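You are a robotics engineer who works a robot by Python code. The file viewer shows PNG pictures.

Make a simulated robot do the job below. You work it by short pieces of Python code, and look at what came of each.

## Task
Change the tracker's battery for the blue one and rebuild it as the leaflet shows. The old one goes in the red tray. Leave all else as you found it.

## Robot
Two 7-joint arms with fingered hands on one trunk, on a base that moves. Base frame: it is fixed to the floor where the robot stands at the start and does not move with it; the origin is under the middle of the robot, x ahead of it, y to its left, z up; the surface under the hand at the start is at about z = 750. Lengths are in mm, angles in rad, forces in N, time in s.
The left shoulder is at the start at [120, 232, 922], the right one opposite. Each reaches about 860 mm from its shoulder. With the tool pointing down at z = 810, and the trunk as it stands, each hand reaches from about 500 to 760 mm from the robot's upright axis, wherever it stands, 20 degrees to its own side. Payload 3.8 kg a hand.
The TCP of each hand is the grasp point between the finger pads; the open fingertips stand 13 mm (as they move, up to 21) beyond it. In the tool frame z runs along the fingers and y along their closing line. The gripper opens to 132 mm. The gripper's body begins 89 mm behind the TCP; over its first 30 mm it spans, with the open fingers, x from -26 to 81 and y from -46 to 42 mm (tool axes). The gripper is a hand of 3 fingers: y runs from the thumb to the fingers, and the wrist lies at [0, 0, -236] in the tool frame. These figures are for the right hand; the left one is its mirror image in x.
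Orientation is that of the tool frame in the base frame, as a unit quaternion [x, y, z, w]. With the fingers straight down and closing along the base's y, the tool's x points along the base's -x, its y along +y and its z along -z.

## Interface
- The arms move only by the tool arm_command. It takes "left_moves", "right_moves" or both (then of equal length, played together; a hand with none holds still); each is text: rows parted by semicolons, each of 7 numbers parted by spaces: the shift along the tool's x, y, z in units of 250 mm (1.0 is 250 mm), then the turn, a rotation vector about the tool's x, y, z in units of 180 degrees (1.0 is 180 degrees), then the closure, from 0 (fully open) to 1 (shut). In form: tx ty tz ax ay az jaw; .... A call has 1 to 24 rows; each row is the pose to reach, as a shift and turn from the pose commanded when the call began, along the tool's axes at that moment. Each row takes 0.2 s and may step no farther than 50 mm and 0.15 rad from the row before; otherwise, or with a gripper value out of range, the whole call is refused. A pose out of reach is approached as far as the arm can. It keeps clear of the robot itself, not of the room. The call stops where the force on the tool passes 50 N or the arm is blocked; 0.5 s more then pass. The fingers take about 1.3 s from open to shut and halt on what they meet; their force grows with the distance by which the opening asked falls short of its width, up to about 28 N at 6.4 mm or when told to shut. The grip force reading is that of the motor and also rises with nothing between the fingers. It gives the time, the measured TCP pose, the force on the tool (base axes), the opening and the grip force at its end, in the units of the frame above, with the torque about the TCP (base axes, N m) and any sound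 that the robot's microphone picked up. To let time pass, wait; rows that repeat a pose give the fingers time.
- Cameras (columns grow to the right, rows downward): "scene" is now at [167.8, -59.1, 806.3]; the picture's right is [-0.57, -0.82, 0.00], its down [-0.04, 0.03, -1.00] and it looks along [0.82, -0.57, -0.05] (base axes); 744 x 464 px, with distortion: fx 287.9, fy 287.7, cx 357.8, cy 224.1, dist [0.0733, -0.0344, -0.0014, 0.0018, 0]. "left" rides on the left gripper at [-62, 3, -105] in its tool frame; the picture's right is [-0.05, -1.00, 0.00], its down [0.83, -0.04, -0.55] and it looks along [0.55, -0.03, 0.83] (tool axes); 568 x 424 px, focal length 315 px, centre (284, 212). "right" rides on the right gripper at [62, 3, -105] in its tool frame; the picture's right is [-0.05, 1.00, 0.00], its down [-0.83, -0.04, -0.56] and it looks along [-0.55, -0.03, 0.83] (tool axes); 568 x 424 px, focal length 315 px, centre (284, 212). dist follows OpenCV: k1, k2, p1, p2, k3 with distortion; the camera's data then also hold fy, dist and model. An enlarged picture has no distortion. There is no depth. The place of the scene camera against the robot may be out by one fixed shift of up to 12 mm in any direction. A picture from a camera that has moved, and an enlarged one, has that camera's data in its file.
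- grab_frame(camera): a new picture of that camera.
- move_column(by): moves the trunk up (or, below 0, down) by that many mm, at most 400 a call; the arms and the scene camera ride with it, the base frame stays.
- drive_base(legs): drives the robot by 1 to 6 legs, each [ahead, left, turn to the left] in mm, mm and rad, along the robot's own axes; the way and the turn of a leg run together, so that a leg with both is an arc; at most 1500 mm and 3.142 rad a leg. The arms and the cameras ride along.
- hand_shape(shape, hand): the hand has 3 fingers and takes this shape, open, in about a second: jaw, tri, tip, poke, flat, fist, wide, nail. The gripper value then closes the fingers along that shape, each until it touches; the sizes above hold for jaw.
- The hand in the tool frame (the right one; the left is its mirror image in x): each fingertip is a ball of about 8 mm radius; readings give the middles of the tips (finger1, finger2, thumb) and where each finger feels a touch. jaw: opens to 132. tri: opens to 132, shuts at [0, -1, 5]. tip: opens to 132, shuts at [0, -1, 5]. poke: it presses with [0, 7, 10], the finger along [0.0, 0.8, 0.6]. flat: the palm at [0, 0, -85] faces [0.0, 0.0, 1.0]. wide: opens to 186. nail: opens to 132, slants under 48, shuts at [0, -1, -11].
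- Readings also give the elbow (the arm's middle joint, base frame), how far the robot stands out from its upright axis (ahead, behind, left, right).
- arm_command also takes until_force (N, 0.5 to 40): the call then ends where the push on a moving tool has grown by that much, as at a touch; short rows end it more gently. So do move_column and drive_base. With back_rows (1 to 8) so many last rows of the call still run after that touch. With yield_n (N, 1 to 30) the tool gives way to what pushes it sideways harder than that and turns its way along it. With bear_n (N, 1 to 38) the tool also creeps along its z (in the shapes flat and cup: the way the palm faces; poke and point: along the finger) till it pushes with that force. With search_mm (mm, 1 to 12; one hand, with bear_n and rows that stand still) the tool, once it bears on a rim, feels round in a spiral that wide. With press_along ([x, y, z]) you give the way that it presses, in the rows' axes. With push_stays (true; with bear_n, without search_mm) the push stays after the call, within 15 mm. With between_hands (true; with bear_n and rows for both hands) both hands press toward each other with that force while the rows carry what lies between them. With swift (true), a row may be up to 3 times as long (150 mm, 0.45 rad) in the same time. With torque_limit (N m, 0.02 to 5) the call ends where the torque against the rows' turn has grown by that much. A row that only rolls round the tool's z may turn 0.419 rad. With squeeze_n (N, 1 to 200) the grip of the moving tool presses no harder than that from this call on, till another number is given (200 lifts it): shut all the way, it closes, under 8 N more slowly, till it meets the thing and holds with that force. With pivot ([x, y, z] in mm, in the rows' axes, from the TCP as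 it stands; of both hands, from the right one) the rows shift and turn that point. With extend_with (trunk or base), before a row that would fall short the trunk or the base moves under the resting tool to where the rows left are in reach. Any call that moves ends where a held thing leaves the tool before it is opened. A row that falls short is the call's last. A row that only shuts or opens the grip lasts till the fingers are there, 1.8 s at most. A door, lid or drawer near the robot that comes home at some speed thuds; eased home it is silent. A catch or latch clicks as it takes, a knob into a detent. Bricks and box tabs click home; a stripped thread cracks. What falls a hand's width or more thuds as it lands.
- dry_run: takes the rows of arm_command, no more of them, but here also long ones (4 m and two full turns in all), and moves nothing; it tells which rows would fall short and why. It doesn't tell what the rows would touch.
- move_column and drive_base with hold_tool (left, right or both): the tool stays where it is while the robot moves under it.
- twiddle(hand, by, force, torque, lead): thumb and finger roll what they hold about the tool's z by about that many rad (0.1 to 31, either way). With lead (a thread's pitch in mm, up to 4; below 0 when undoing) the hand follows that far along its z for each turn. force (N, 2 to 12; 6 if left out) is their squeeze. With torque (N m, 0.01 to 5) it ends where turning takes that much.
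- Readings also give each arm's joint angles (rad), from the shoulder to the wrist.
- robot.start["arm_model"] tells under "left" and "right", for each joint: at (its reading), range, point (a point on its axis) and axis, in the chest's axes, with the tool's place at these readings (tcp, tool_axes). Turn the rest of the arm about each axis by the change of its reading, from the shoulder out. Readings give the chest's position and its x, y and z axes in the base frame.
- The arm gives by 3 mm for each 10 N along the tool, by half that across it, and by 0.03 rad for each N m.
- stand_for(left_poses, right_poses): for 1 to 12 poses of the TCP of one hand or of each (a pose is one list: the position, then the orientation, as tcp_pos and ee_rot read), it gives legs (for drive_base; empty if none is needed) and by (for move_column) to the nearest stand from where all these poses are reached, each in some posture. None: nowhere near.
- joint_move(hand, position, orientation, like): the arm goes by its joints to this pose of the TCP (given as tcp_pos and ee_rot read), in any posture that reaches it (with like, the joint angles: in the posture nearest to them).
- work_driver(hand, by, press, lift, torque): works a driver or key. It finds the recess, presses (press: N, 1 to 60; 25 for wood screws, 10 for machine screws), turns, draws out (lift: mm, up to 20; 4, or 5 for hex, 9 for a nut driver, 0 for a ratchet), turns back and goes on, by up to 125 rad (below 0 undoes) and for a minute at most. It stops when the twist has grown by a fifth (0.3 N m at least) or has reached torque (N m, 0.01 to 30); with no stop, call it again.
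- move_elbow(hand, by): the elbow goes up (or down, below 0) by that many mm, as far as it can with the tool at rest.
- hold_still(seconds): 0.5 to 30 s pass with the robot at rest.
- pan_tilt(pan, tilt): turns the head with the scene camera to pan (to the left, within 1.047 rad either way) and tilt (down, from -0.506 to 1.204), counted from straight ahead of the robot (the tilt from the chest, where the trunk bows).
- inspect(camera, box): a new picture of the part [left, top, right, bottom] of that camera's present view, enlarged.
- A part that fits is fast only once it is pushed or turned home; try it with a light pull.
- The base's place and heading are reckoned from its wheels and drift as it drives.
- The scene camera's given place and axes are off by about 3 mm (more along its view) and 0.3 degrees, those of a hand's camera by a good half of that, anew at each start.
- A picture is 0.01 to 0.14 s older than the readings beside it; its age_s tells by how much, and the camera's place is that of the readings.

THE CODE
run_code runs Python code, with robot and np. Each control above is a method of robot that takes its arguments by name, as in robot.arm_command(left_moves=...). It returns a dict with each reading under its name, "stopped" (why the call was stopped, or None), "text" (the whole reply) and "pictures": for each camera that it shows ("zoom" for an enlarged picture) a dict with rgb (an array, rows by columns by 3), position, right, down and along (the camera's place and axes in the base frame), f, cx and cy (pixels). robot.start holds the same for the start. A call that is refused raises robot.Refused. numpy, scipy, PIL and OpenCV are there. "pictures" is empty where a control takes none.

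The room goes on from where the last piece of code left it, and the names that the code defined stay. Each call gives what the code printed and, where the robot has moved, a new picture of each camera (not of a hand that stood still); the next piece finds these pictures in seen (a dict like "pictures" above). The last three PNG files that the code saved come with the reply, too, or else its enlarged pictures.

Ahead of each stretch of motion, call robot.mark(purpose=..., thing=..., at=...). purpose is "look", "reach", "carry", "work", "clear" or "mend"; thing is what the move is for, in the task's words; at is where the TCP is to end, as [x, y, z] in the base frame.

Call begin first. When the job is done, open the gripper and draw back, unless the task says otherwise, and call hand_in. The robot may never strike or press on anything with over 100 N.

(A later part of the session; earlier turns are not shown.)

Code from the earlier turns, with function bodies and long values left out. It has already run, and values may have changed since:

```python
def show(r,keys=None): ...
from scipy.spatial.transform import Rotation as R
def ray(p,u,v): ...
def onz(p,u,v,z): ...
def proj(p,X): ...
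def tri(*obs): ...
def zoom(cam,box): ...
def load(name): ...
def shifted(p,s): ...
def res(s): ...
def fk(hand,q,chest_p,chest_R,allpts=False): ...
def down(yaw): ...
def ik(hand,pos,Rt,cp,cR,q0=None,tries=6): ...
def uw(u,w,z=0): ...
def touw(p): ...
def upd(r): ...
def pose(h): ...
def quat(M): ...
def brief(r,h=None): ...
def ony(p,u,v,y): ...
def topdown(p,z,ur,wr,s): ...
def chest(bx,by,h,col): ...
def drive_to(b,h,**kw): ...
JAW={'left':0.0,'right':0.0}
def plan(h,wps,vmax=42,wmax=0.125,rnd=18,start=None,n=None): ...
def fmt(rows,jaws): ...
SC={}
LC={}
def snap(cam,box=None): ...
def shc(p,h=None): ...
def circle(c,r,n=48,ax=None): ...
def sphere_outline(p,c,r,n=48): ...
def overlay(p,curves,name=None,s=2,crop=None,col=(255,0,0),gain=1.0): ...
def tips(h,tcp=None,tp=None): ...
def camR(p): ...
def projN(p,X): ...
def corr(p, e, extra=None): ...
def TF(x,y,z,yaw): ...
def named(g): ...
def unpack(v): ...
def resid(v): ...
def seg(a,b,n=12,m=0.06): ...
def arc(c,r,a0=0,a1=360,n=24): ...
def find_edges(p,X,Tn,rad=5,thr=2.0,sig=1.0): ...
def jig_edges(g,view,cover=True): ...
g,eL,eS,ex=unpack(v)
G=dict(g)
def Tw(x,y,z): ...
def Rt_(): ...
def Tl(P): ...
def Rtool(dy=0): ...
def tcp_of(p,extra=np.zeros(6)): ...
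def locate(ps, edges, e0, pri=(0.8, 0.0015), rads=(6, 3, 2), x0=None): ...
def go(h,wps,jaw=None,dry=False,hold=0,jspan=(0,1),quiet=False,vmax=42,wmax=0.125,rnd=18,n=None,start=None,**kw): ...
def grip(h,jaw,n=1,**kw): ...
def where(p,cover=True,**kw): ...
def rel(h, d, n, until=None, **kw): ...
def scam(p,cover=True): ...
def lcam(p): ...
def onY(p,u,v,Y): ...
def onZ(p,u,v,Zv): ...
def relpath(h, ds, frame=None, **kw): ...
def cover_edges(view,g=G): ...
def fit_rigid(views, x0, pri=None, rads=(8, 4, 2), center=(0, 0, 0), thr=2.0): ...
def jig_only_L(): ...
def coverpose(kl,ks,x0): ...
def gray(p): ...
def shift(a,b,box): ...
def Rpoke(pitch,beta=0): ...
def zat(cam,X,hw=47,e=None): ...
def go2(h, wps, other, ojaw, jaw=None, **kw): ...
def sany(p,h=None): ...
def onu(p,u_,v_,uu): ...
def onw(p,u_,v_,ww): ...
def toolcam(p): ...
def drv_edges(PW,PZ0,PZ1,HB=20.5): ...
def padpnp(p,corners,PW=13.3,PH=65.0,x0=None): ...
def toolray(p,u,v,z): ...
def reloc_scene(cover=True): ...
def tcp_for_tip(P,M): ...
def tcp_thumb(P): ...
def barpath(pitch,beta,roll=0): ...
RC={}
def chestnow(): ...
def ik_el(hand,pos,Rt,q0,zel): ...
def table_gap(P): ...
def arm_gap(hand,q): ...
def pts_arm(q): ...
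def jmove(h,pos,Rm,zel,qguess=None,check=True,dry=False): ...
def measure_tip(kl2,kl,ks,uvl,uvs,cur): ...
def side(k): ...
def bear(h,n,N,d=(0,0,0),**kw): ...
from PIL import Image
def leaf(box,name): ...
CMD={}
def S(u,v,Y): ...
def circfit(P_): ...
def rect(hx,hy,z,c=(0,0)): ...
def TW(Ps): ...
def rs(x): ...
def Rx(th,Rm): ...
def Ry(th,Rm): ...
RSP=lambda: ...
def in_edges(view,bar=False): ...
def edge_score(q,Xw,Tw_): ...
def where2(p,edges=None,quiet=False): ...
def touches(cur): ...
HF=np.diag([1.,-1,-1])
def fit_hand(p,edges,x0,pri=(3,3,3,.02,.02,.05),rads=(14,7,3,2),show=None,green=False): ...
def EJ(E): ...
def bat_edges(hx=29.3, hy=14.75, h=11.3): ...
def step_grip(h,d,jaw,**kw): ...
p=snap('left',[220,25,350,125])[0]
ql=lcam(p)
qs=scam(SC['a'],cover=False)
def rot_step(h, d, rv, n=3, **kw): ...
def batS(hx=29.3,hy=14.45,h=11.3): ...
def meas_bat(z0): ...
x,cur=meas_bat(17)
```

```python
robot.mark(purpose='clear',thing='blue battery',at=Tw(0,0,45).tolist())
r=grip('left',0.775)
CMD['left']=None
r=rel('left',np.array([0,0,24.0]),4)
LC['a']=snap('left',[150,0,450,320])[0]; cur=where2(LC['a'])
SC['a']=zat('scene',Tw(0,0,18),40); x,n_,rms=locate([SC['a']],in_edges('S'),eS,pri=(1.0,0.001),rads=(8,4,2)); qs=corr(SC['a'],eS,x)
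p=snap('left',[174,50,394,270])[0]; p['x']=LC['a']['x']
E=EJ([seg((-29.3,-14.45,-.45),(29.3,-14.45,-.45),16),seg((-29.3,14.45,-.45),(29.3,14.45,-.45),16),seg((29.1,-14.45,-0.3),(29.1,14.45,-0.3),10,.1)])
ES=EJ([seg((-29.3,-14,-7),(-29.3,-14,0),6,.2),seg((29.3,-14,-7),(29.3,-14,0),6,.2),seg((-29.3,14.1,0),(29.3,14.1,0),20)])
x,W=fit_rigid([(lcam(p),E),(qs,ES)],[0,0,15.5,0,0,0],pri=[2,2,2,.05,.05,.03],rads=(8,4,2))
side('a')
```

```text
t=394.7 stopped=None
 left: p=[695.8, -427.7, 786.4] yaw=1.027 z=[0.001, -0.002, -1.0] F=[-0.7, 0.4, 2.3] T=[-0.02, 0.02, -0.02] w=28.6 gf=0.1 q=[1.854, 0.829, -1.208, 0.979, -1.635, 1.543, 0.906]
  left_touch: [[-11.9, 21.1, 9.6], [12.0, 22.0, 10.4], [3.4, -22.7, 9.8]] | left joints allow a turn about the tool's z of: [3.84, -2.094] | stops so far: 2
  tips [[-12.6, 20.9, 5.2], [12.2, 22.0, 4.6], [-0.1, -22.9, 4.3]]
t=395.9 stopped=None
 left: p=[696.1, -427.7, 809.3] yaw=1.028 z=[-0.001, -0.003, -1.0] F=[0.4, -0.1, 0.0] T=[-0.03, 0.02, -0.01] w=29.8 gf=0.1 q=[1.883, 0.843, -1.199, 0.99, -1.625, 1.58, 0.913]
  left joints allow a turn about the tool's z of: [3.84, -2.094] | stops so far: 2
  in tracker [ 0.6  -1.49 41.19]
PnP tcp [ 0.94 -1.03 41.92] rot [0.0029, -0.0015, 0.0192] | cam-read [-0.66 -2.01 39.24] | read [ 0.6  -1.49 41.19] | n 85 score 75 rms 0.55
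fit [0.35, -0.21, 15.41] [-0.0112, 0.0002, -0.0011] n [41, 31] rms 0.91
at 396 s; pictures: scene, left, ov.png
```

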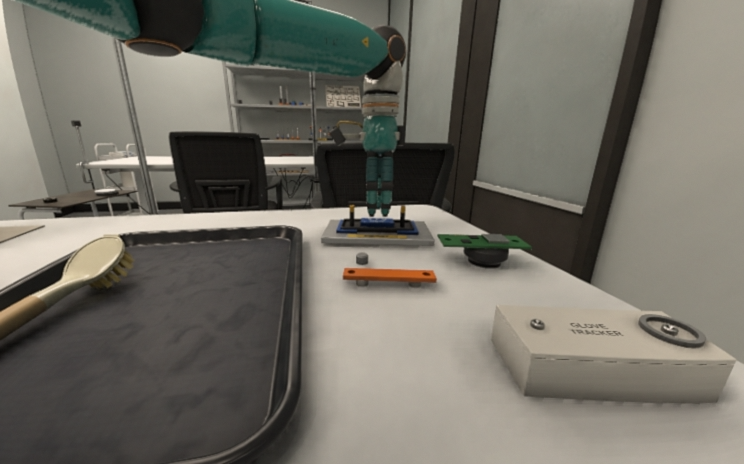

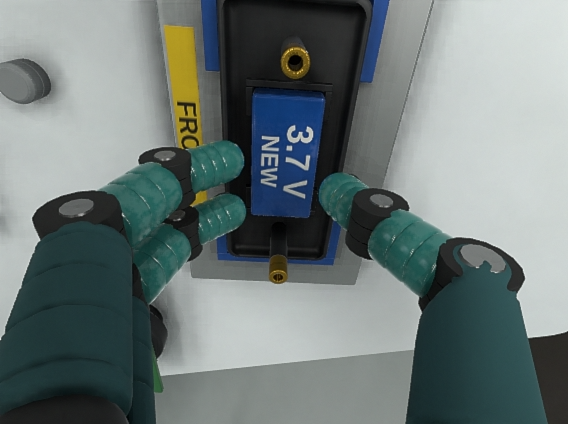

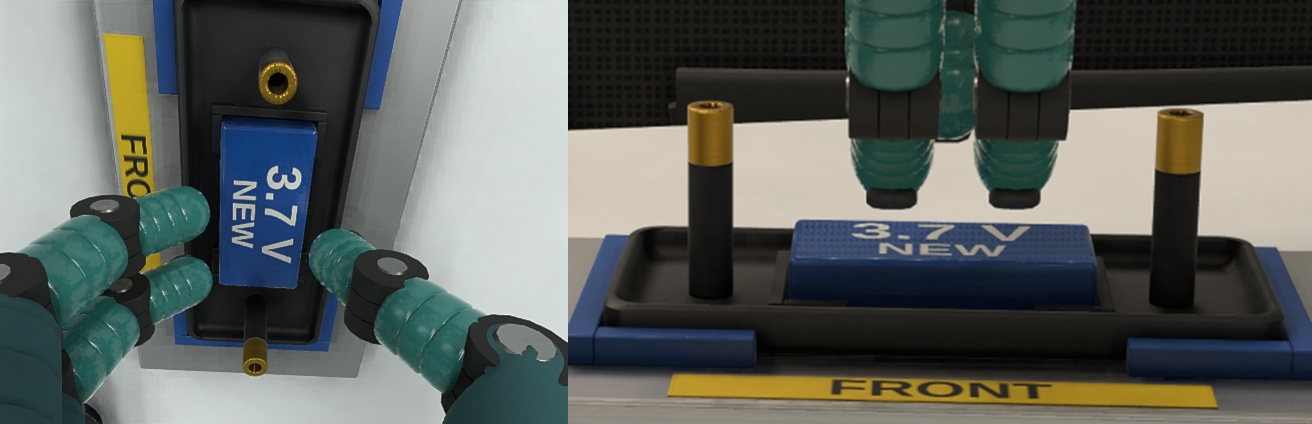

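```python
robot.mark(purpose='reach',thing='orange bar',at=Tw(13,-184.5,1).tolist())
wps=[(Tw(1,-12,56),Rtool(0)),(Tw(12,-160,52),Rtool(0)),(Tw(13.3,-184.5,34),Rtool(0)),(Tw(13.3,-184.5,17),Rtool(0))]
r=go('left',wps,jaw=0.76,vmax=35)
def bar_edges(hx=55.3,hy=10.6,hr=5.0,px=45.45):
    k=0.3
    return EJ([seg((-hx,-hy,-k),(hx,-hy,-k),30),seg((-hx,hy,-k),(hx,hy,-k),30),seg((hx,-hy,-0.2),(hx,hy,-0.2),8,.15),arc((-px,0,0),hr,n=24),arc((px,0,0),hr,90,270,n=12)])
LC['a']=snap('left',[150,0,450,320])[0]
xb=fit_hand(LC['a'],bar_edges(),[0,0,-19,0,0,0],pri=(4,4,4,.002,.004,.05),show='ov.png')
```

```text
t=398.3 stopped=None
 left: p=[537.7, -341.0, 785.0] yaw=1.015 z=[0.002, -0.003, -1.0] F=[0.4, 0.9, -0.5] T=[0.0, -0.01, 0.0] w=31.6 gf=0.1 q=[1.77, 1.045, -1.21, 1.861, -1.639, 1.538, 1.55]
  left joints allow a turn about the tool's z of: [4.538, -1.396] | stops so far: 2
  err [ 3.45  0.33 -0.11] [-0.0035, -0.0019, 0.0037] in tracker [  11.19 -181.75   16.89] tips [[-11.7, 23.2, 5.2], [12.8, 22.7, 5.2], [-0.2, -24.8, 3.6]] chest z 1051.0
in hand [1.61, -2.1, -19.25] [-0.0, 0.0037, -0.0001] n 104 of 104 rms 0.66
at 398 s; pictures: scene, left, ov.png
```

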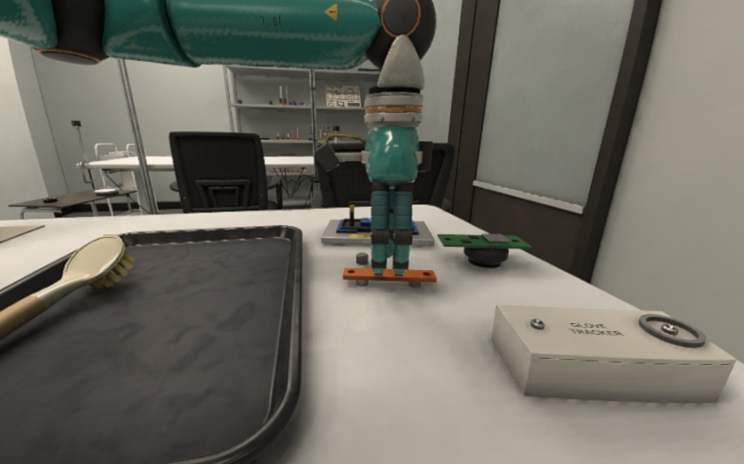

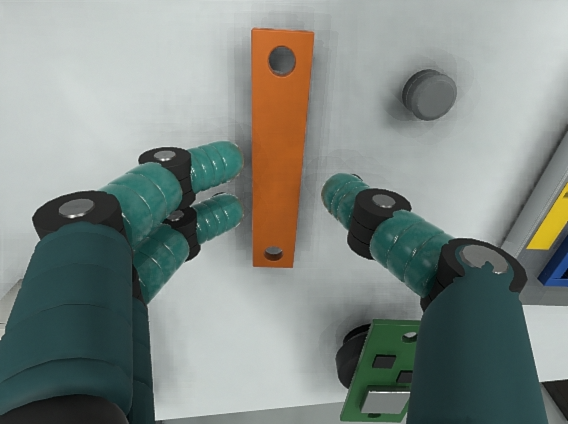

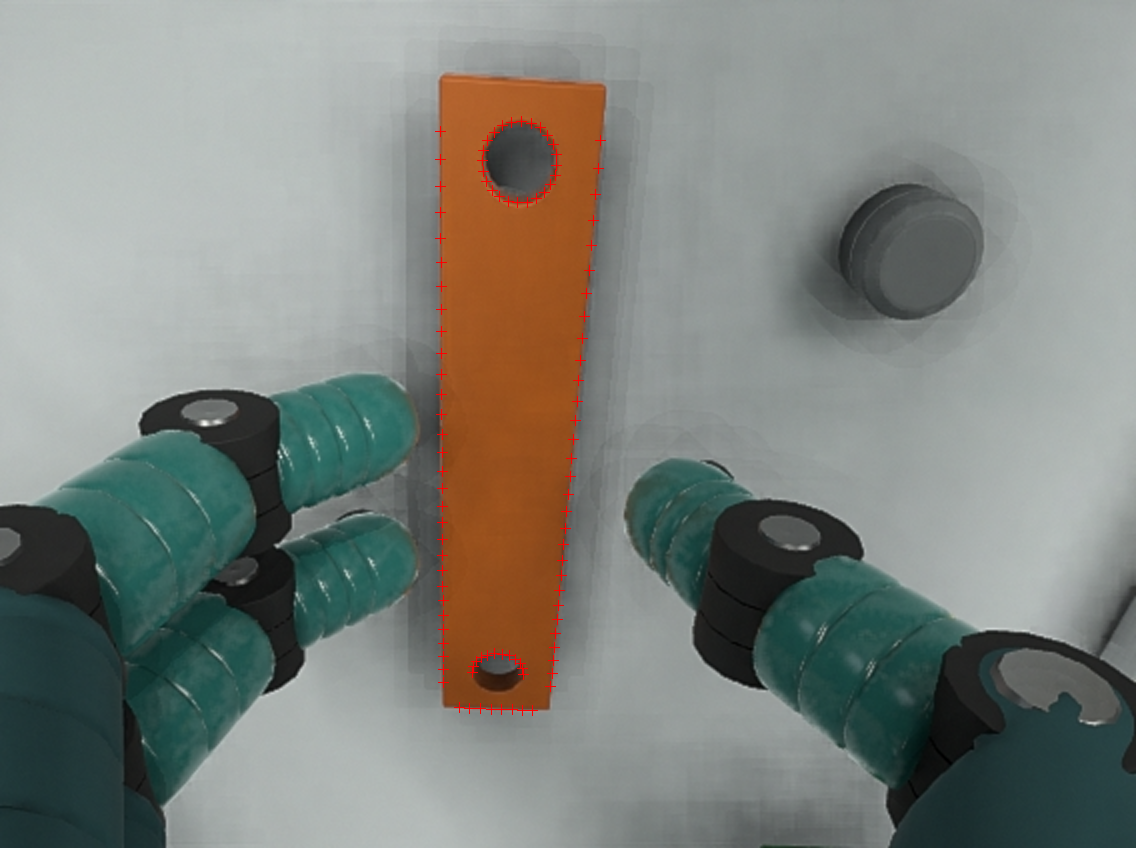

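```python
for hx,hy,hr in [(55,10.5,5.0),(55,10.4,4.9),(55.2,10.45,4.85),(54.8,10.45,4.9)]:
    print(hx,hy,hr); xb=fit_hand(LC['a'],bar_edges(hx,hy,hr),[1.6,-2,-19,0,0,0],pri=(4,4,4,.002,.004,.05),rads=(5,3,2))
r=relpath('left',[(0.8,-1.4,-5),(1.3,-2.2,-10),(1.3,-2.2,-14),(1.3,-2.2,-16)])
LC['b']=snap('left',[150,0,450,320])[0]
xb=fit_hand(LC['b'],bar_edges(55,10.45,4.9),[0,0,-3,0,0,0],pri=(4,4,4,.002,.004,.05),show='ov.png')
```

```text
55 10.5 5.0
in hand [1.56, -2.11, -18.97] [-0.0, 0.0036, 0.0011] n 103 of 104 rms 0.81
55 10.4 4.9
in hand [1.58, -1.95, -19.04] [0.0, 0.0034, 0.0009] n 104 of 104 rms 0.93
55.2 10.45 4.85
in hand [1.56, -1.98, -19.15] [0.0, 0.0042, 0.0005] n 104 of 104 rms 0.87
54.8 10.45 4.9
in hand [1.54, -2.01, -18.77] [0.0, 0.0036, 0.0003] n 104 of 104 rms 0.86
t=399.3 stopped=None
 left: p=[532.7, -341.4, 768.6] yaw=1.012 z=[-0.001, -0.003, -1.0] F=[-0.8, 0.3, 0.1] T=[-0.03, -0.01, 0.04] w=31.6 gf=0.1 q=[1.744, 1.026, -1.223, 1.861, -1.67, 1.515, 1.56]
  left joints allow a turn about the tool's z of: [4.538, -1.396] | stops so far: 2
  in tracker [  14.18 -185.78    0.49]
in hand [-1.34, 1.68, -2.52] [0.0001, 0.0054, -0.0] n 103 of 104 rms 0.83
at 399 s; pictures: scene, left, ov.png
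```

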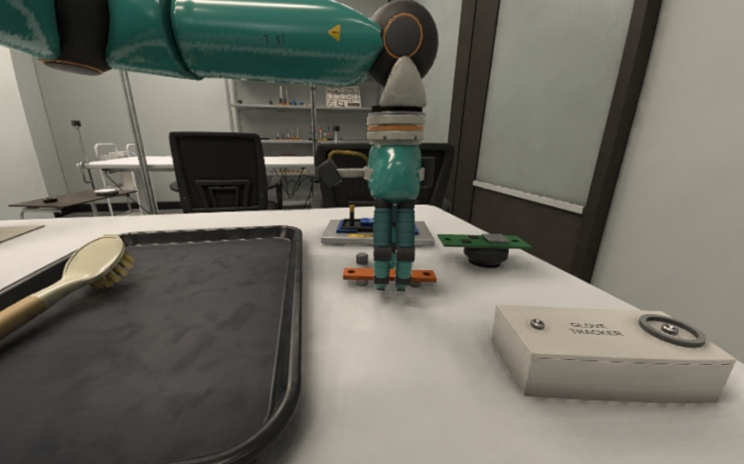

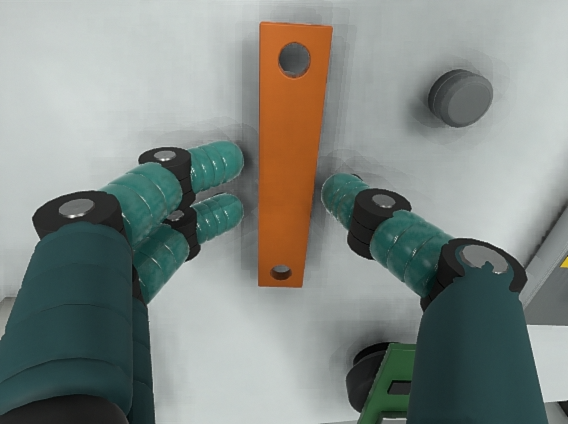

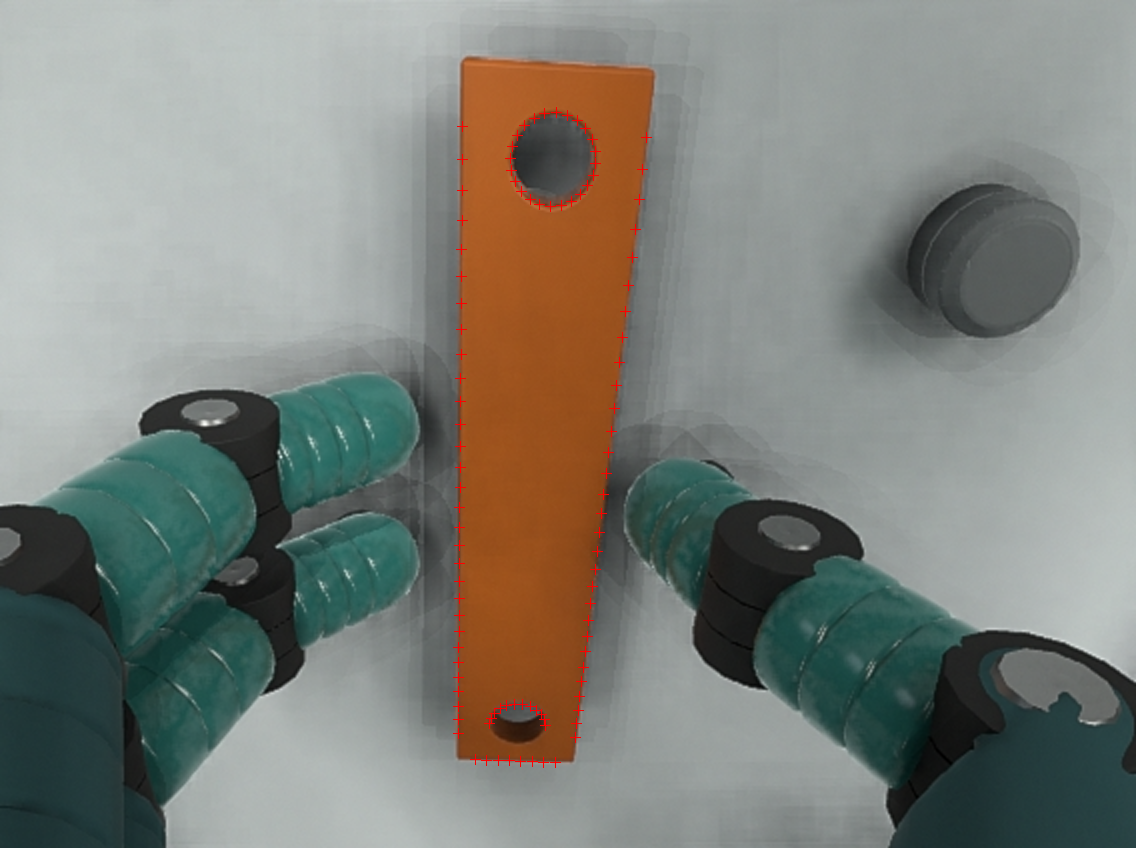

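```python
r=step_grip('left',(-0.5,1.0,0.2),0.98,squeeze_n=7)
LC['b']=snap('left',[150,0,450,320])[0]
xb=fit_hand(LC['b'],bar_edges(55.3,10.6,5.1),[-1,0.5,-2.8,0,0,0],pri=(4,4,4,.02,.01,.05))
robot.mark(purpose='carry',thing='orange bar',at=Tw(1,0,27).tolist())
p0,M0=pose('left')
wps=[(p0+[0,0,40],M0),(Tw(8,-110,66),Rtool(0)),(Tw(1,-10,68),Rtool(0)),(Tw(0.8,-0.5,54),Rtool(0))]
r=go('left',wps,vmax=30,hold=1)
LC['a']=snap('left',[150,0,450,320])[0]
xb=fit_hand(LC['a'],bar_edges(55.3,10.6,5.1),xb,pri=(4,4,4,.02,.01,.05))
SC['a']=zat('scene',Tw(0,0,32),46); side('a')
```

```text
t=400.6 stopped=None
 left: p=[534.0, -342.8, 769.2] yaw=1.012 z=[0.002, -0.003, -1.0] F=[0.2, 0.3, 0.3] T=[-0.01, -0.01, 0.0] w=20.0 gf=6.8 q=[1.745, 1.026, -1.223, 1.857, -1.67, 1.515, 1.557]
  left_touch: [[-10.7, 10.2, 5.4], [11.9, 10.3, 4.8], [-0.3, -11.9, 3.8]] | left joints allow a turn about the tool's z of: [4.538, -1.396] | stops so far: 2
  tips [[-11.8, 15.8, 4.9], [12.2, 15.6, 4.4], [0.5, -18.9, 4.2]] F [-0.4  0.   0.3]
in hand [-1.21, 1.26, -1.96] [0.004, 0.0067, -0.0088] n 95 of 104 rms 0.71
t=403.1 stopped=None
 left: p=[698.6, -429.6, 821.8] yaw=1.012 z=[-0.001, -0.003, -1.0] F=[0.3, -0.2, -0.4] T=[0.0, 0.0, 0.02] w=19.3 gf=6.7 q=[1.906, 0.845, -1.192, 0.979, -1.621, 1.604, 0.888]
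  left_touch: [[-11.2, 10.3, 5.1], [11.8, 9.8, 5.2], [0.1, -11.4, 4.0]] | left joints allow a turn about the tool's z of: [3.84, -2.094] | stops so far: 2
  err [ 1.77 -1.2  -0.31] [-0.0027, 0.0008, 0.0009] in tracker [ 0.88  1.64 53.69] tips [[-11.8, 15.8, 4.9], [12.2, 15.6, 4.4], [0.5, -18.9, 4.2]] chest z 1051.0
in hand [-1.62, 1.05, -1.31] [0.0096, 0.0203, -0.0111] n 95 of 104 rms 0.84
at 403 s; pictures: scene, left, ov.png
```

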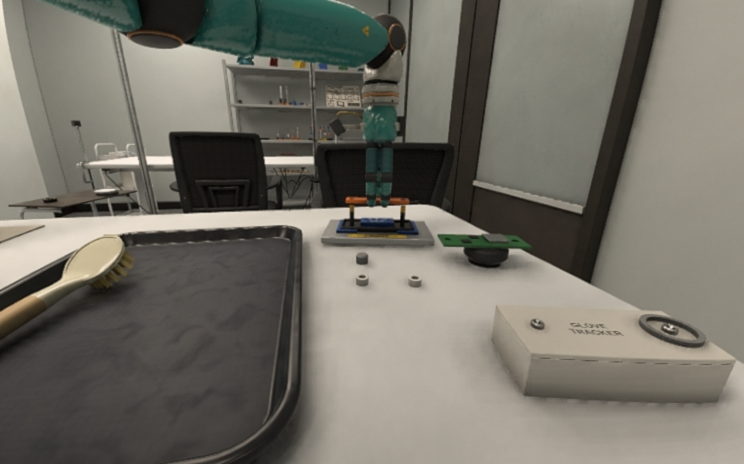

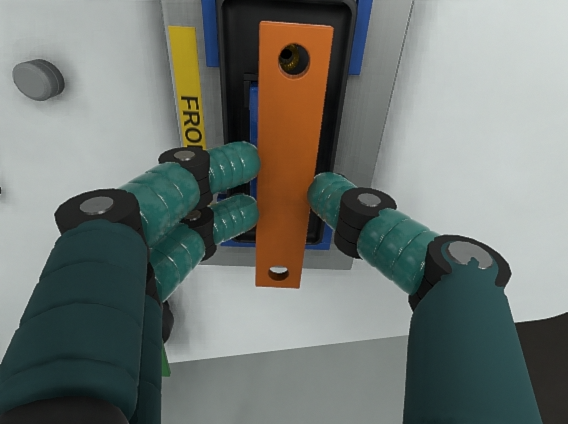

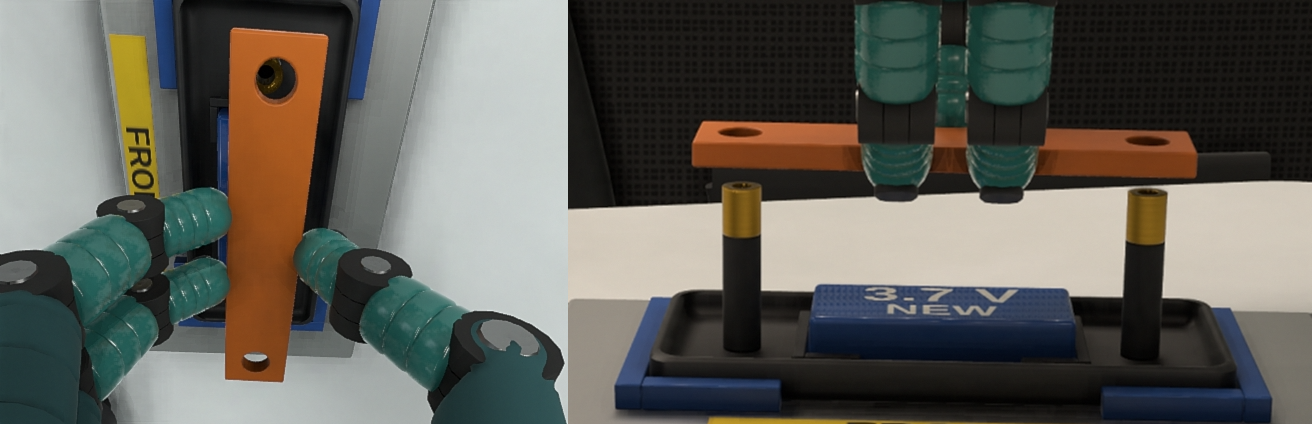

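```python
def scam2(p):
    x,n_,rms=locate([p],in_edges('S'),eS,pri=(1.0,0.001),rads=(8,4,2)); p['x']=x; return corr(p,eS,x)
def barS(hx=55.3,hy=10.6,h=5.4,hr=5.1,px=45.45):
    return EJ([seg((-hx,-hy+.3,-h),(-hx,-hy+.3,0),4,.25),seg((hx,-hy+.3,-h),(hx,-hy+.3,0),4,.25),seg((-hx,-hy,-h+.1),(-24,-hy,-h+.1),10),seg((24,-hy,-h+.1),(hx,-hy,-h+.1),10),seg((-hx,hy-.2,0),(-24,hy-.2,0),10),seg((24,hy-.2,0),(hx,hy-.2,0),10),arc((-px,0,0),hr,n=16),arc((px,0,0),hr,n=16)])
def meas_part(EL,ES,xh,h,zc=35,box=(150,0,450,320),green=False,pnp=None):
    LC['a']=snap('left',list(box))[0]; cur=where2(LC['a'],edges=pnp if pnp is not None else jig_edges(G,'L',False))
    SC['a']=zat('scene',Tw(0,0,zc),46); qs=scam2(SC['a']); ql=lcam(LC['a'])
    if green:
        for q in (qs,ql): q['green_ok']=True
    Rh=Rt_().T@cur[1]@HF; t=Tl(cur[0])+Rh@xh[:3]; rv=R.from_matrix(Rh@R.from_rotvec(xh[3:]).as_matrix()).as_rotvec()
    x,W=fit_rigid([(ql,EL),(qs,ES)],np.r_[t,rv],pri=[2,2,2,.02,.02,.03],rads=(10,5,2.5,2))
    hs=[Tl(W(np.array([s*45.45,0,-h]))[0]) for s in (-1,1)]; print('holes (underside)',hs)
    a=overlay(ql,list(W(EL[0]))+[TW(circle((s*45.45,0,41.4),4.4)) for s in (-1,1)],None,s=1.6); b=overlay(qs,list(W(ES[0]))+[TW(circle((s*45.45,0,41.4),4.4)) for s in (-1,1)],None,s=1.6)
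    Image.fromarray(np.hstack([a,b[:a.shape[0]]])).save('ov.png')
    return x,hs,cur
x,hs,cur=meas_part(bar_edges(55.3,10.6,5.1),barS(),np.array([-1.2,1.2,-2,0,0.007,-0.009]),5.4)
```

```text
PnP tcp [ 0.5   0.9  55.67] rot [0.0006, -0.0017, 0.0023] | cam-read [-0.35  0.51 53.78] | read [ 0.88  1.64 53.69] | n 48 score 45 rms 0.39
fit [-0.48, 1.9, 53.06] [0.0356, 0.0058, -0.0068] n [95, 80] rms 0.87
holes (underside) [array([-45.96,   2.4 ,  47.93]), array([44.93,  1.79, 47.39])]
at 403 s; pictures: none, as the robot has not moved
```

View ov.png

```text
The path ov.png is not an absolute path, it should start with `/`. Maybe you meant /ov.png?
```

```python
import os; print(os.getcwd()); Image.open('ov.png').save('ov2.png')
```

```text
/workdir/runs/start0
at 403 s; pictures: none, as the robot has not moved
```

View /workdir/runs/start0/ov.png

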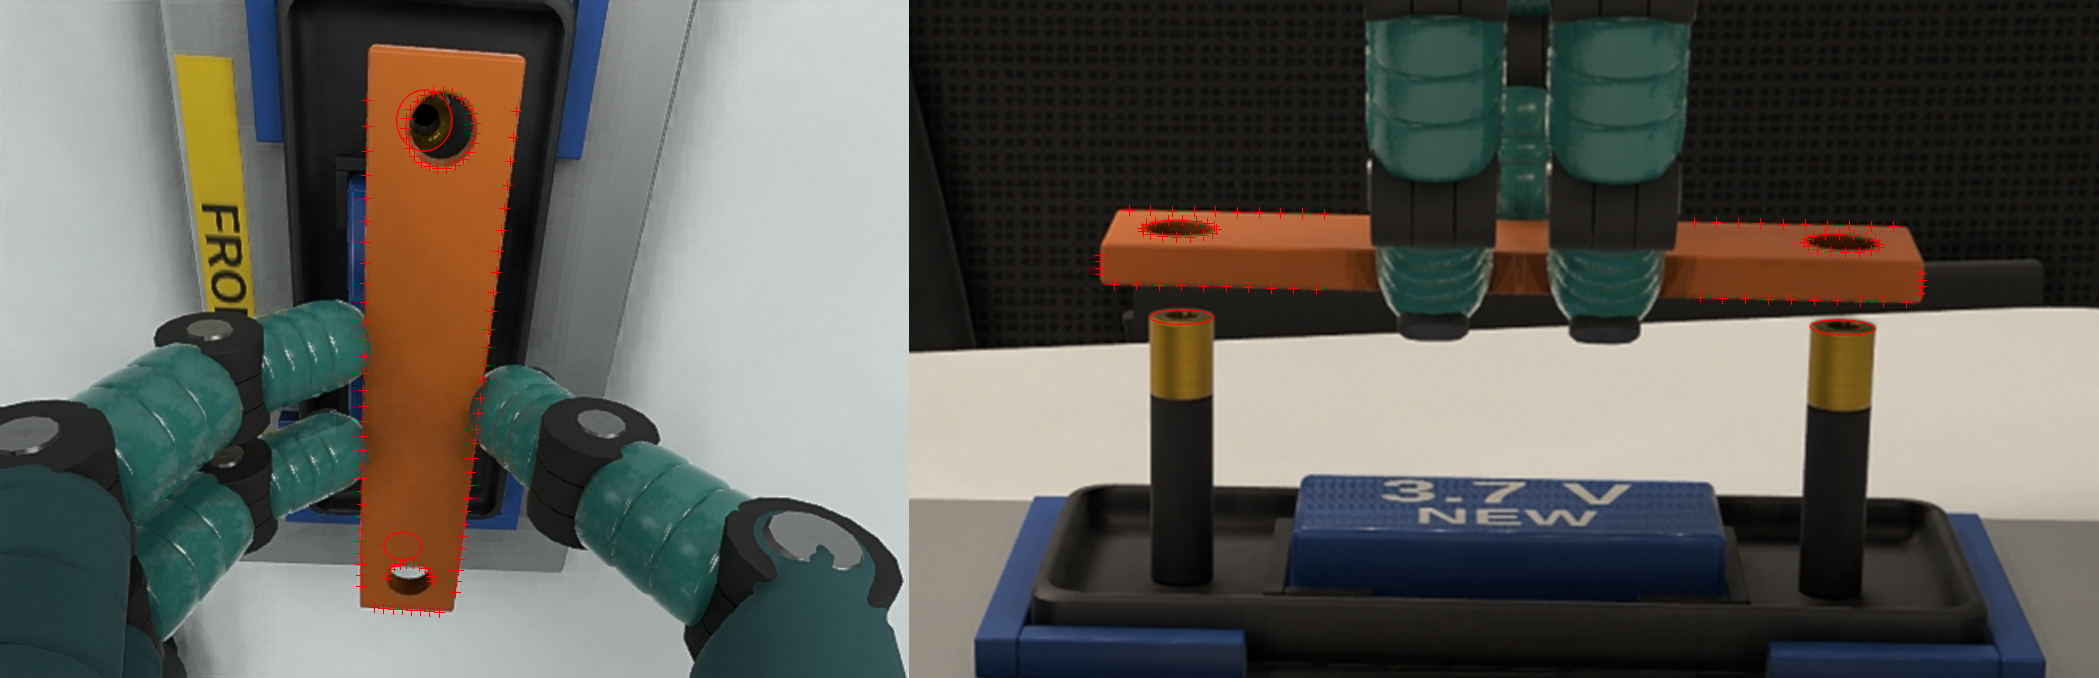

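```python
def corr_step(hs,zt,n=3,py=0.1,**kw):
    c=(hs[0]+hs[1])/2; yaw=(hs[1][1]-hs[0][1])/90.9
    return rot_step('left',(-c[0],py-c[1],zt-min(hs[0][2],hs[1][2])),(0,0,-yaw),n=n,**kw)
r=corr_step(hs,43.4)
XH=np.array([-1.1,1.1,-2.5,0.03,0.007,-0.009])
x,hs,cur=meas_part(bar_edges(55.3,10.6,5.1),barS(),XH,5.4)
im=Image.open('ov.png'); im.resize((1500,int(im.size[1]*1500/im.size[0]))).save('ov.png')
```

```text
t=404.1 stopped=None
 left: p=[696.9, -428.0, 817.9] yaw=1.019 z=[0.002, -0.003, -1.0] F=[0.4, -0.5, 0.9] T=[-0.03, -0.03, 0.0] w=19.3 gf=7.1 q=[1.897, 0.85, -1.192, 0.998, -1.625, 1.597, 0.909]
  left_touch: [[-11.4, 10.4, 4.4], [12.0, 9.6, 4.4], [0.0, -11.6, 3.8]] | left joints allow a turn about the tool's z of: [3.84, -2.094] | stops so far: 2
  in tracker [ 0.43 -0.65 49.79] F [0.2 0.6 0.9]
PnP tcp [ 0.68 -1.27 51.73] rot [0.0026, -0.0008, 0.0116] | cam-read [-0.4  -1.86 49.73] | read [ 0.43 -0.65 49.79] | n 49 score 43 rms 0.45
fit [-0.36, -0.25, 49.17] [0.0367, 0.0063, 0.0023] n [95, 80] rms 0.86
holes (underside) [array([-45.85,  -0.17,  44.06]), array([45.05,  0.06, 43.5 ])]
at 404 s; pictures: scene, left, ov.png
```

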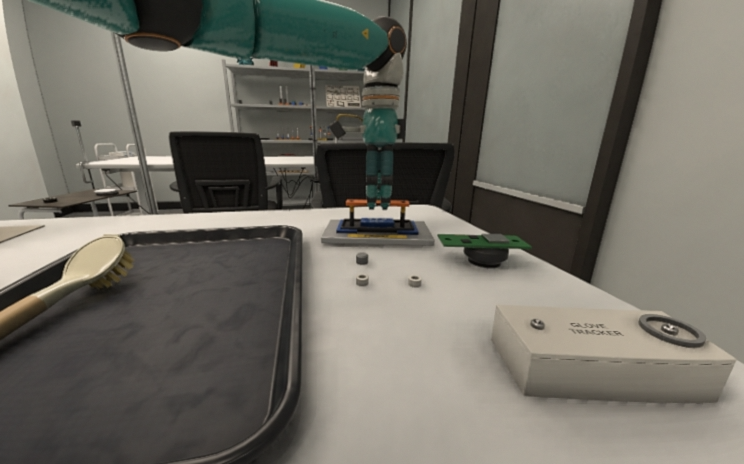

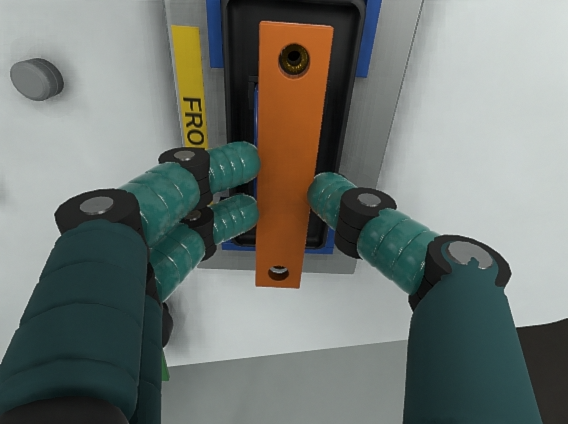

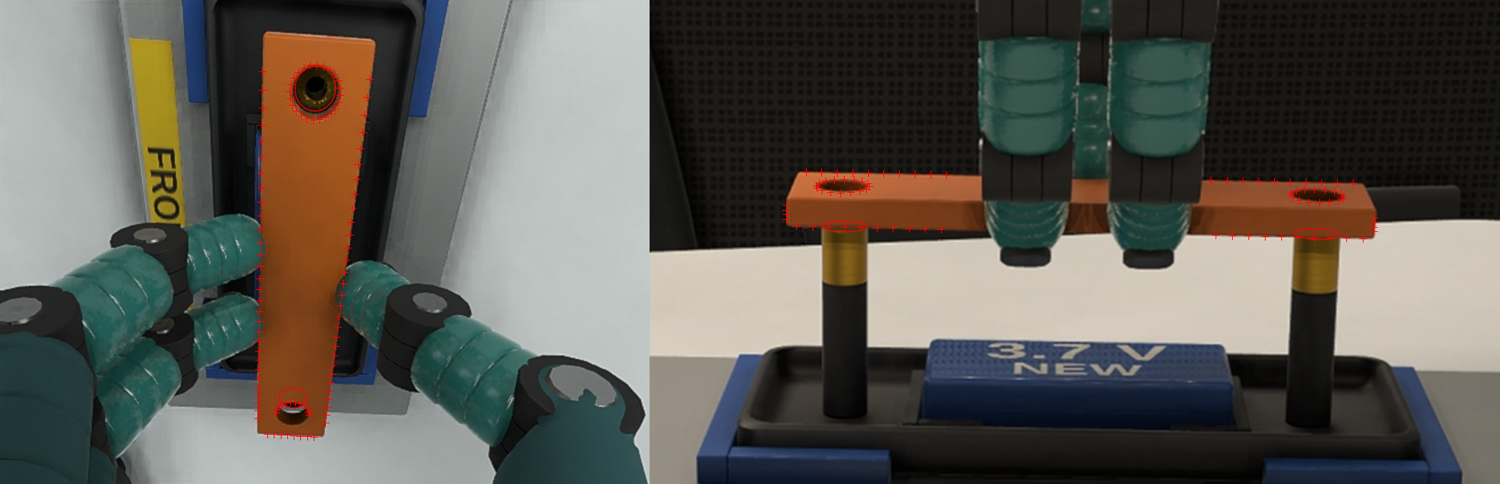

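```python
r=relpath('left',[(0.4,0.15,-0.8),(0.4,0.15,-2),(0.4,0.15,-3.5),(0.4,0.15,-5),(0.4,0.15,-7)],until_force=2.2)
SC['b']=zat('scene',Tw(0,0,35),46); LC['b']=snap('left',[150,0,450,320])[0]
side('b')
```

```text
t=405.6 stopped=stopped in row 5 (left hand): the force on the tool changed by as much as was asked; the commanded pose now lies on the row's line, as far along as the tool got
 left: p=[694.6, -428.6, 816.4] yaw=1.019 z=[0.002, -0.003, -1.0] F=[1.0, 0.1, 0.8] T=[-0.01, 0.0, 0.03] w=19.8 gf=6.7 q=[1.895, 0.843, -1.194, 0.991, -1.627, 1.593, 0.909]
  left_touch: [[-11.0, 10.7, 5.0], [12.5, 10.1, 4.9], [-0.7, -11.9, 4.1]] | left joints allow a turn about the tool's z of: [3.84, -2.094] | stops so far: 2 | stopped in row 5 (left hand): the force on the tool changed by as much as was asked; the commanded pose now lies on the row's line, as far along as the tool got
  in tracker [ 2.16 -2.28 48.29]
at 406 s; pictures: scene, ov.png
```

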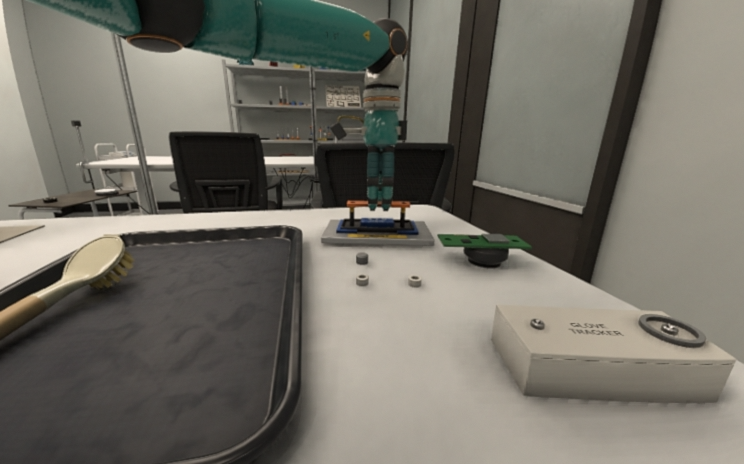

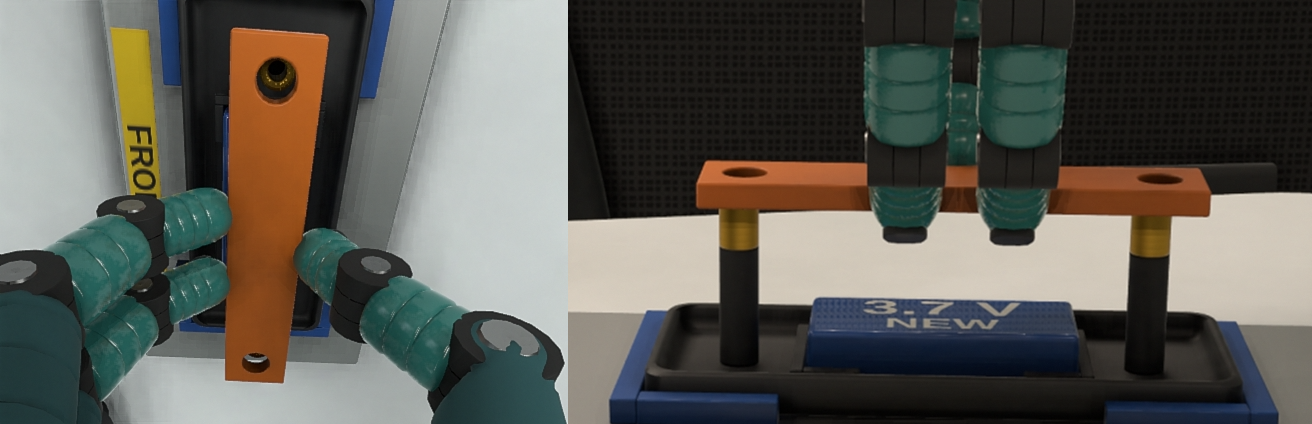

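```python
x,hs,cur=meas_part(bar_edges(55.3,10.6,5.1),barS(),XH,5.4)
im=Image.open('ov.png'); im.resize((1500,int(im.size[1]*1500/im.size[0]))).save('ov.png')
r=robot.hold_still(seconds=0.5) if False else None
```

```text
PnP tcp [ 2.45 -1.28 49.62] rot [0.0021, 0.0001, 0.0117] | cam-read [ 2.16 -1.42 47.27] | read [ 2.16 -2.28 48.29] | n 47 score 44 rms 0.37
fit [1.4, -0.09, 47.21] [0.0373, -0.0002, -0.0024] n [95, 78] rms 0.9
holes (underside) [array([-44.05,   0.22,  41.81]), array([46.85,  0.  , 41.82])]
at 406 s; pictures: ov.png
```

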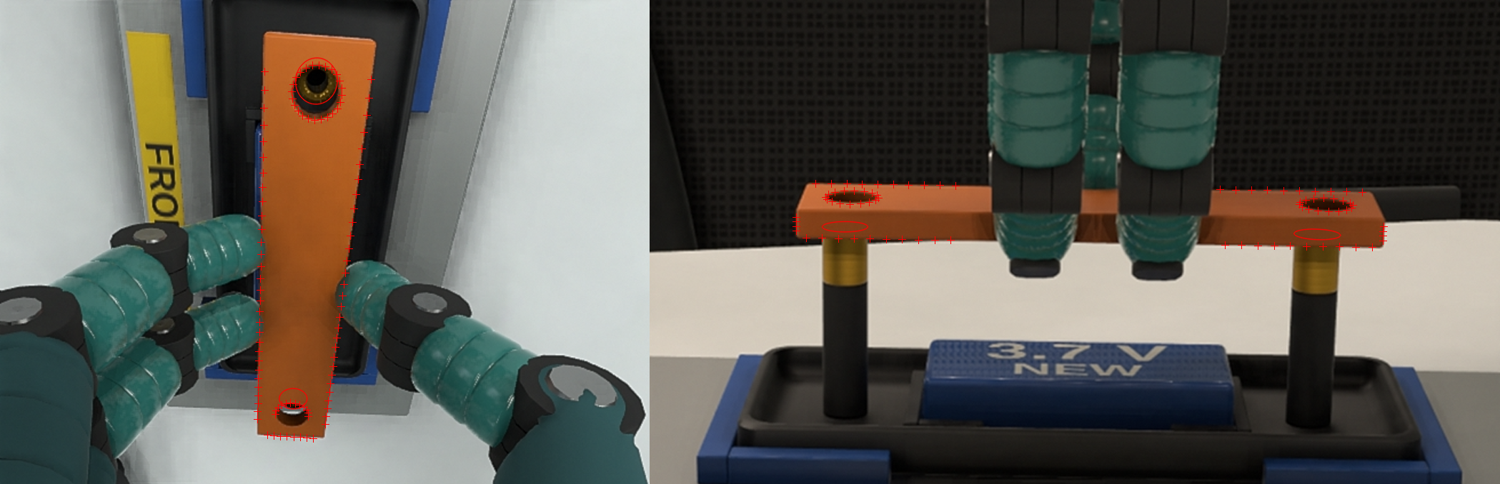

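```python
r=relpath('left',[(-0.6,0,-0.2),(-1.1,0,-0.4),(-1.5,0,-0.7),(-1.7,0,-1.5),(-1.6,0,-3),(-1.5,0,-4.5)],until_force=3)
x,hs,cur=meas_part(bar_edges(55.3,10.6,5.1),barS(),XH,5.4)
im=Image.open('ov.png'); im.resize((1500,int(im.size[1]*1500/im.size[0]))).save('ov.png')
```

```text
t=407.1 stopped=None
 left: p=[695.8, -426.3, 809.2] yaw=1.019 z=[0.002, -0.003, -1.0] F=[1.0, -1.1, -0.1] T=[-0.04, 0.01, -0.01] w=19.6 gf=7.1 q=[1.883, 0.848, -1.194, 0.998, -1.628, 1.585, 0.909]
  left_touch: [[-11.4, 10.0, 4.6], [11.6, 10.2, 4.9], [-0.8, -12.5, 3.9]] | left joints allow a turn about the tool's z of: [3.84, -2.094] | stops so far: 2
  in tracker [-0.43 -2.48 41.09]
PnP tcp [ 0.1  -1.38 43.7 ] rot [0.0017, -0.002, 0.0111] | cam-read [ 0.15 -2.82 41.71] | read [-0.43 -2.48 41.09] | n 49 score 45 rms 0.43
fit [-0.75, -0.14, 41.22] [0.0334, 0.0042, -0.0] n [95, 79] rms 0.84
holes (underside) [array([-46.22,   0.03,  36.01]), array([44.68,  0.04, 35.63])]
at 407 s; pictures: scene, left, ov.png
```

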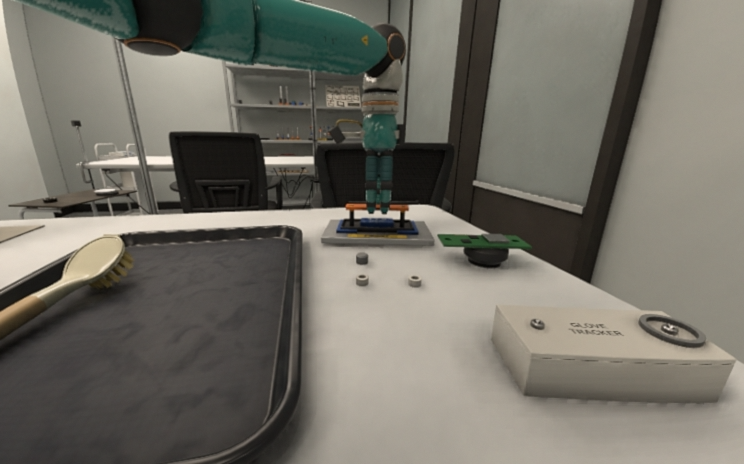

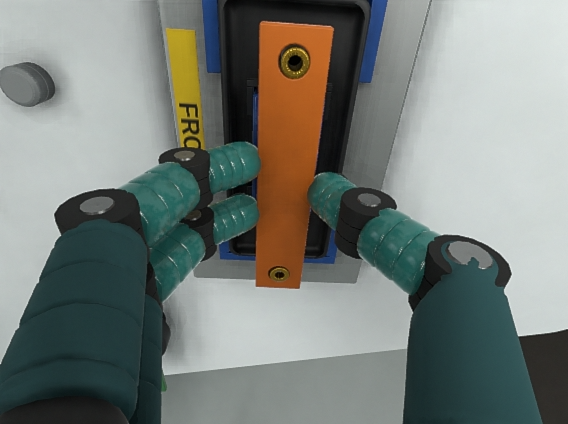

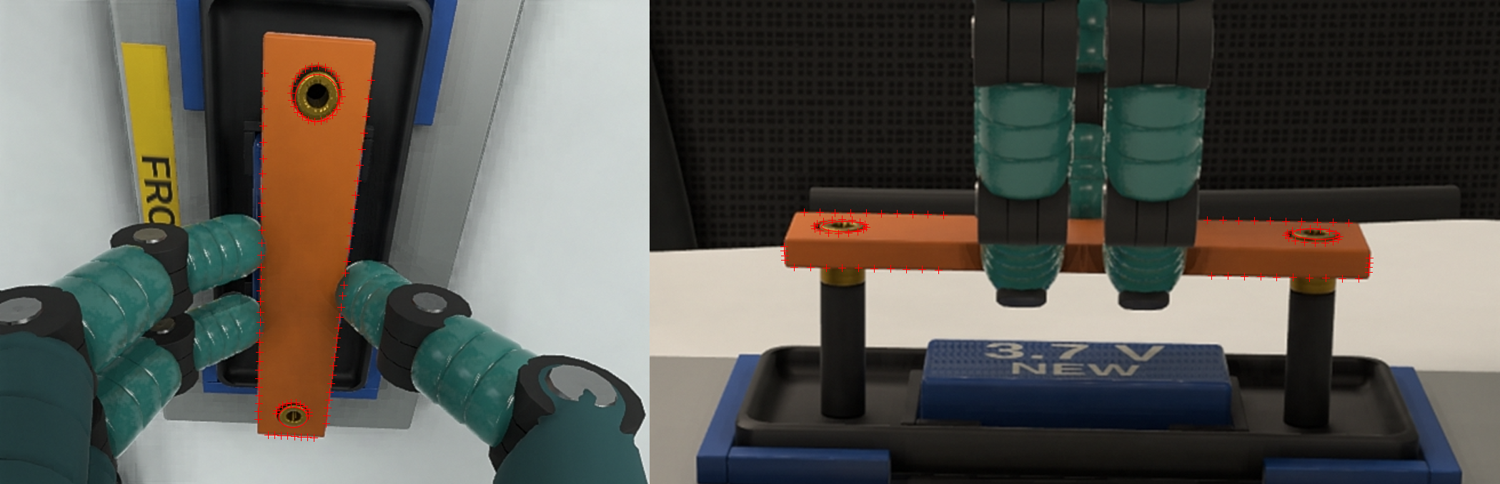

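```python
r=relpath('left',[(0.3,0,-3),(0.4,0,-7),(0.4,0,-11),(0.4,0,-14),(0.4,0,-16),(0.4,0,-17.5),(0.4,0,-19),(0.4,0,-20.5)],until_force=2.5)
x,hs,cur=meas_part(bar_edges(55.3,10.6,5.1),barS(),XH,5.4,zc=25)
print(touches(cur))
if x[2]<26.5:
    robot.mark(purpose='clear',thing='orange bar',at=Tw(0,0,50).tolist())
    r=grip('left',0.80)
SC['b']=zat('scene',Tw(0,0,25),46); LC['b']=snap('left',[150,0,450,320])[0]
side('b')
```

```text
t=409.4 stopped=stopped in row 8 (left hand): the force on the tool changed by as much as was asked; the commanded pose now lies on the row's line, as far along as the tool got
 left: p=[695.9, -425.7, 791.9] yaw=1.019 z=[0.003, -0.001, -1.0] F=[0.6, -0.4, -0.2] T=[0.01, -0.06, 0.0] w=19.0 gf=6.9 q=[1.859, 0.84, -1.201, 0.998, -1.637, 1.557, 0.909]
  left_touch: [[-11.3, 9.8, 6.9], [12.5, 9.8, 4.8], [0.0, -12.3, 4.5]] | left joints allow a turn about the tool's z of: [3.84, -2.094] | stops so far: 2 | stopped in row 8 (left hand): the force on the tool changed by as much as was asked; the commanded pose now lies on the row's line, as far along as the tool got
  in tracker [-0.99 -2.72 23.79]
PnP tcp [ 0.26 -2.12 26.65] rot [0.0023, 0.0005, 0.0111] | cam-read [-0.22 -2.39 24.25] | read [-0.99 -2.72 23.79] | n 44 score 41 rms 0.41
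fit [-0.67, -0.58, 23.95] [0.027, -0.0095, 0.0008] n [90, 67] rms 0.86
holes (underside) [array([-46.07,  -0.47,  18.12]), array([44.83, -0.4 , 18.98])]
[array([-10.94, -12.03,  19.73]), array([ 12.86, -11.77,  21.82]), array([ 0.12, 10.19, 22.17])]
t=410.5 stopped=None
 left: p=[696.0, -425.7, 791.6] yaw=1.019 z=[0.002, -0.003, -1.0] F=[-0.3, -1.1, -0.4] T=[-0.04, -0.02, 0.02] w=25.7 gf=0.1 q=[1.857, 0.84, -1.199, 0.998, -1.637, 1.555, 0.909]
  left joints allow a turn about the tool's z of: [3.84, -2.094] | stops so far: 2
  tips [[-12.4, 21.3, 5.2], [11.9, 20.2, 5.5], [-0.1, -22.4, 3.3]]
at 411 s; pictures: scene, left, ov.png
```

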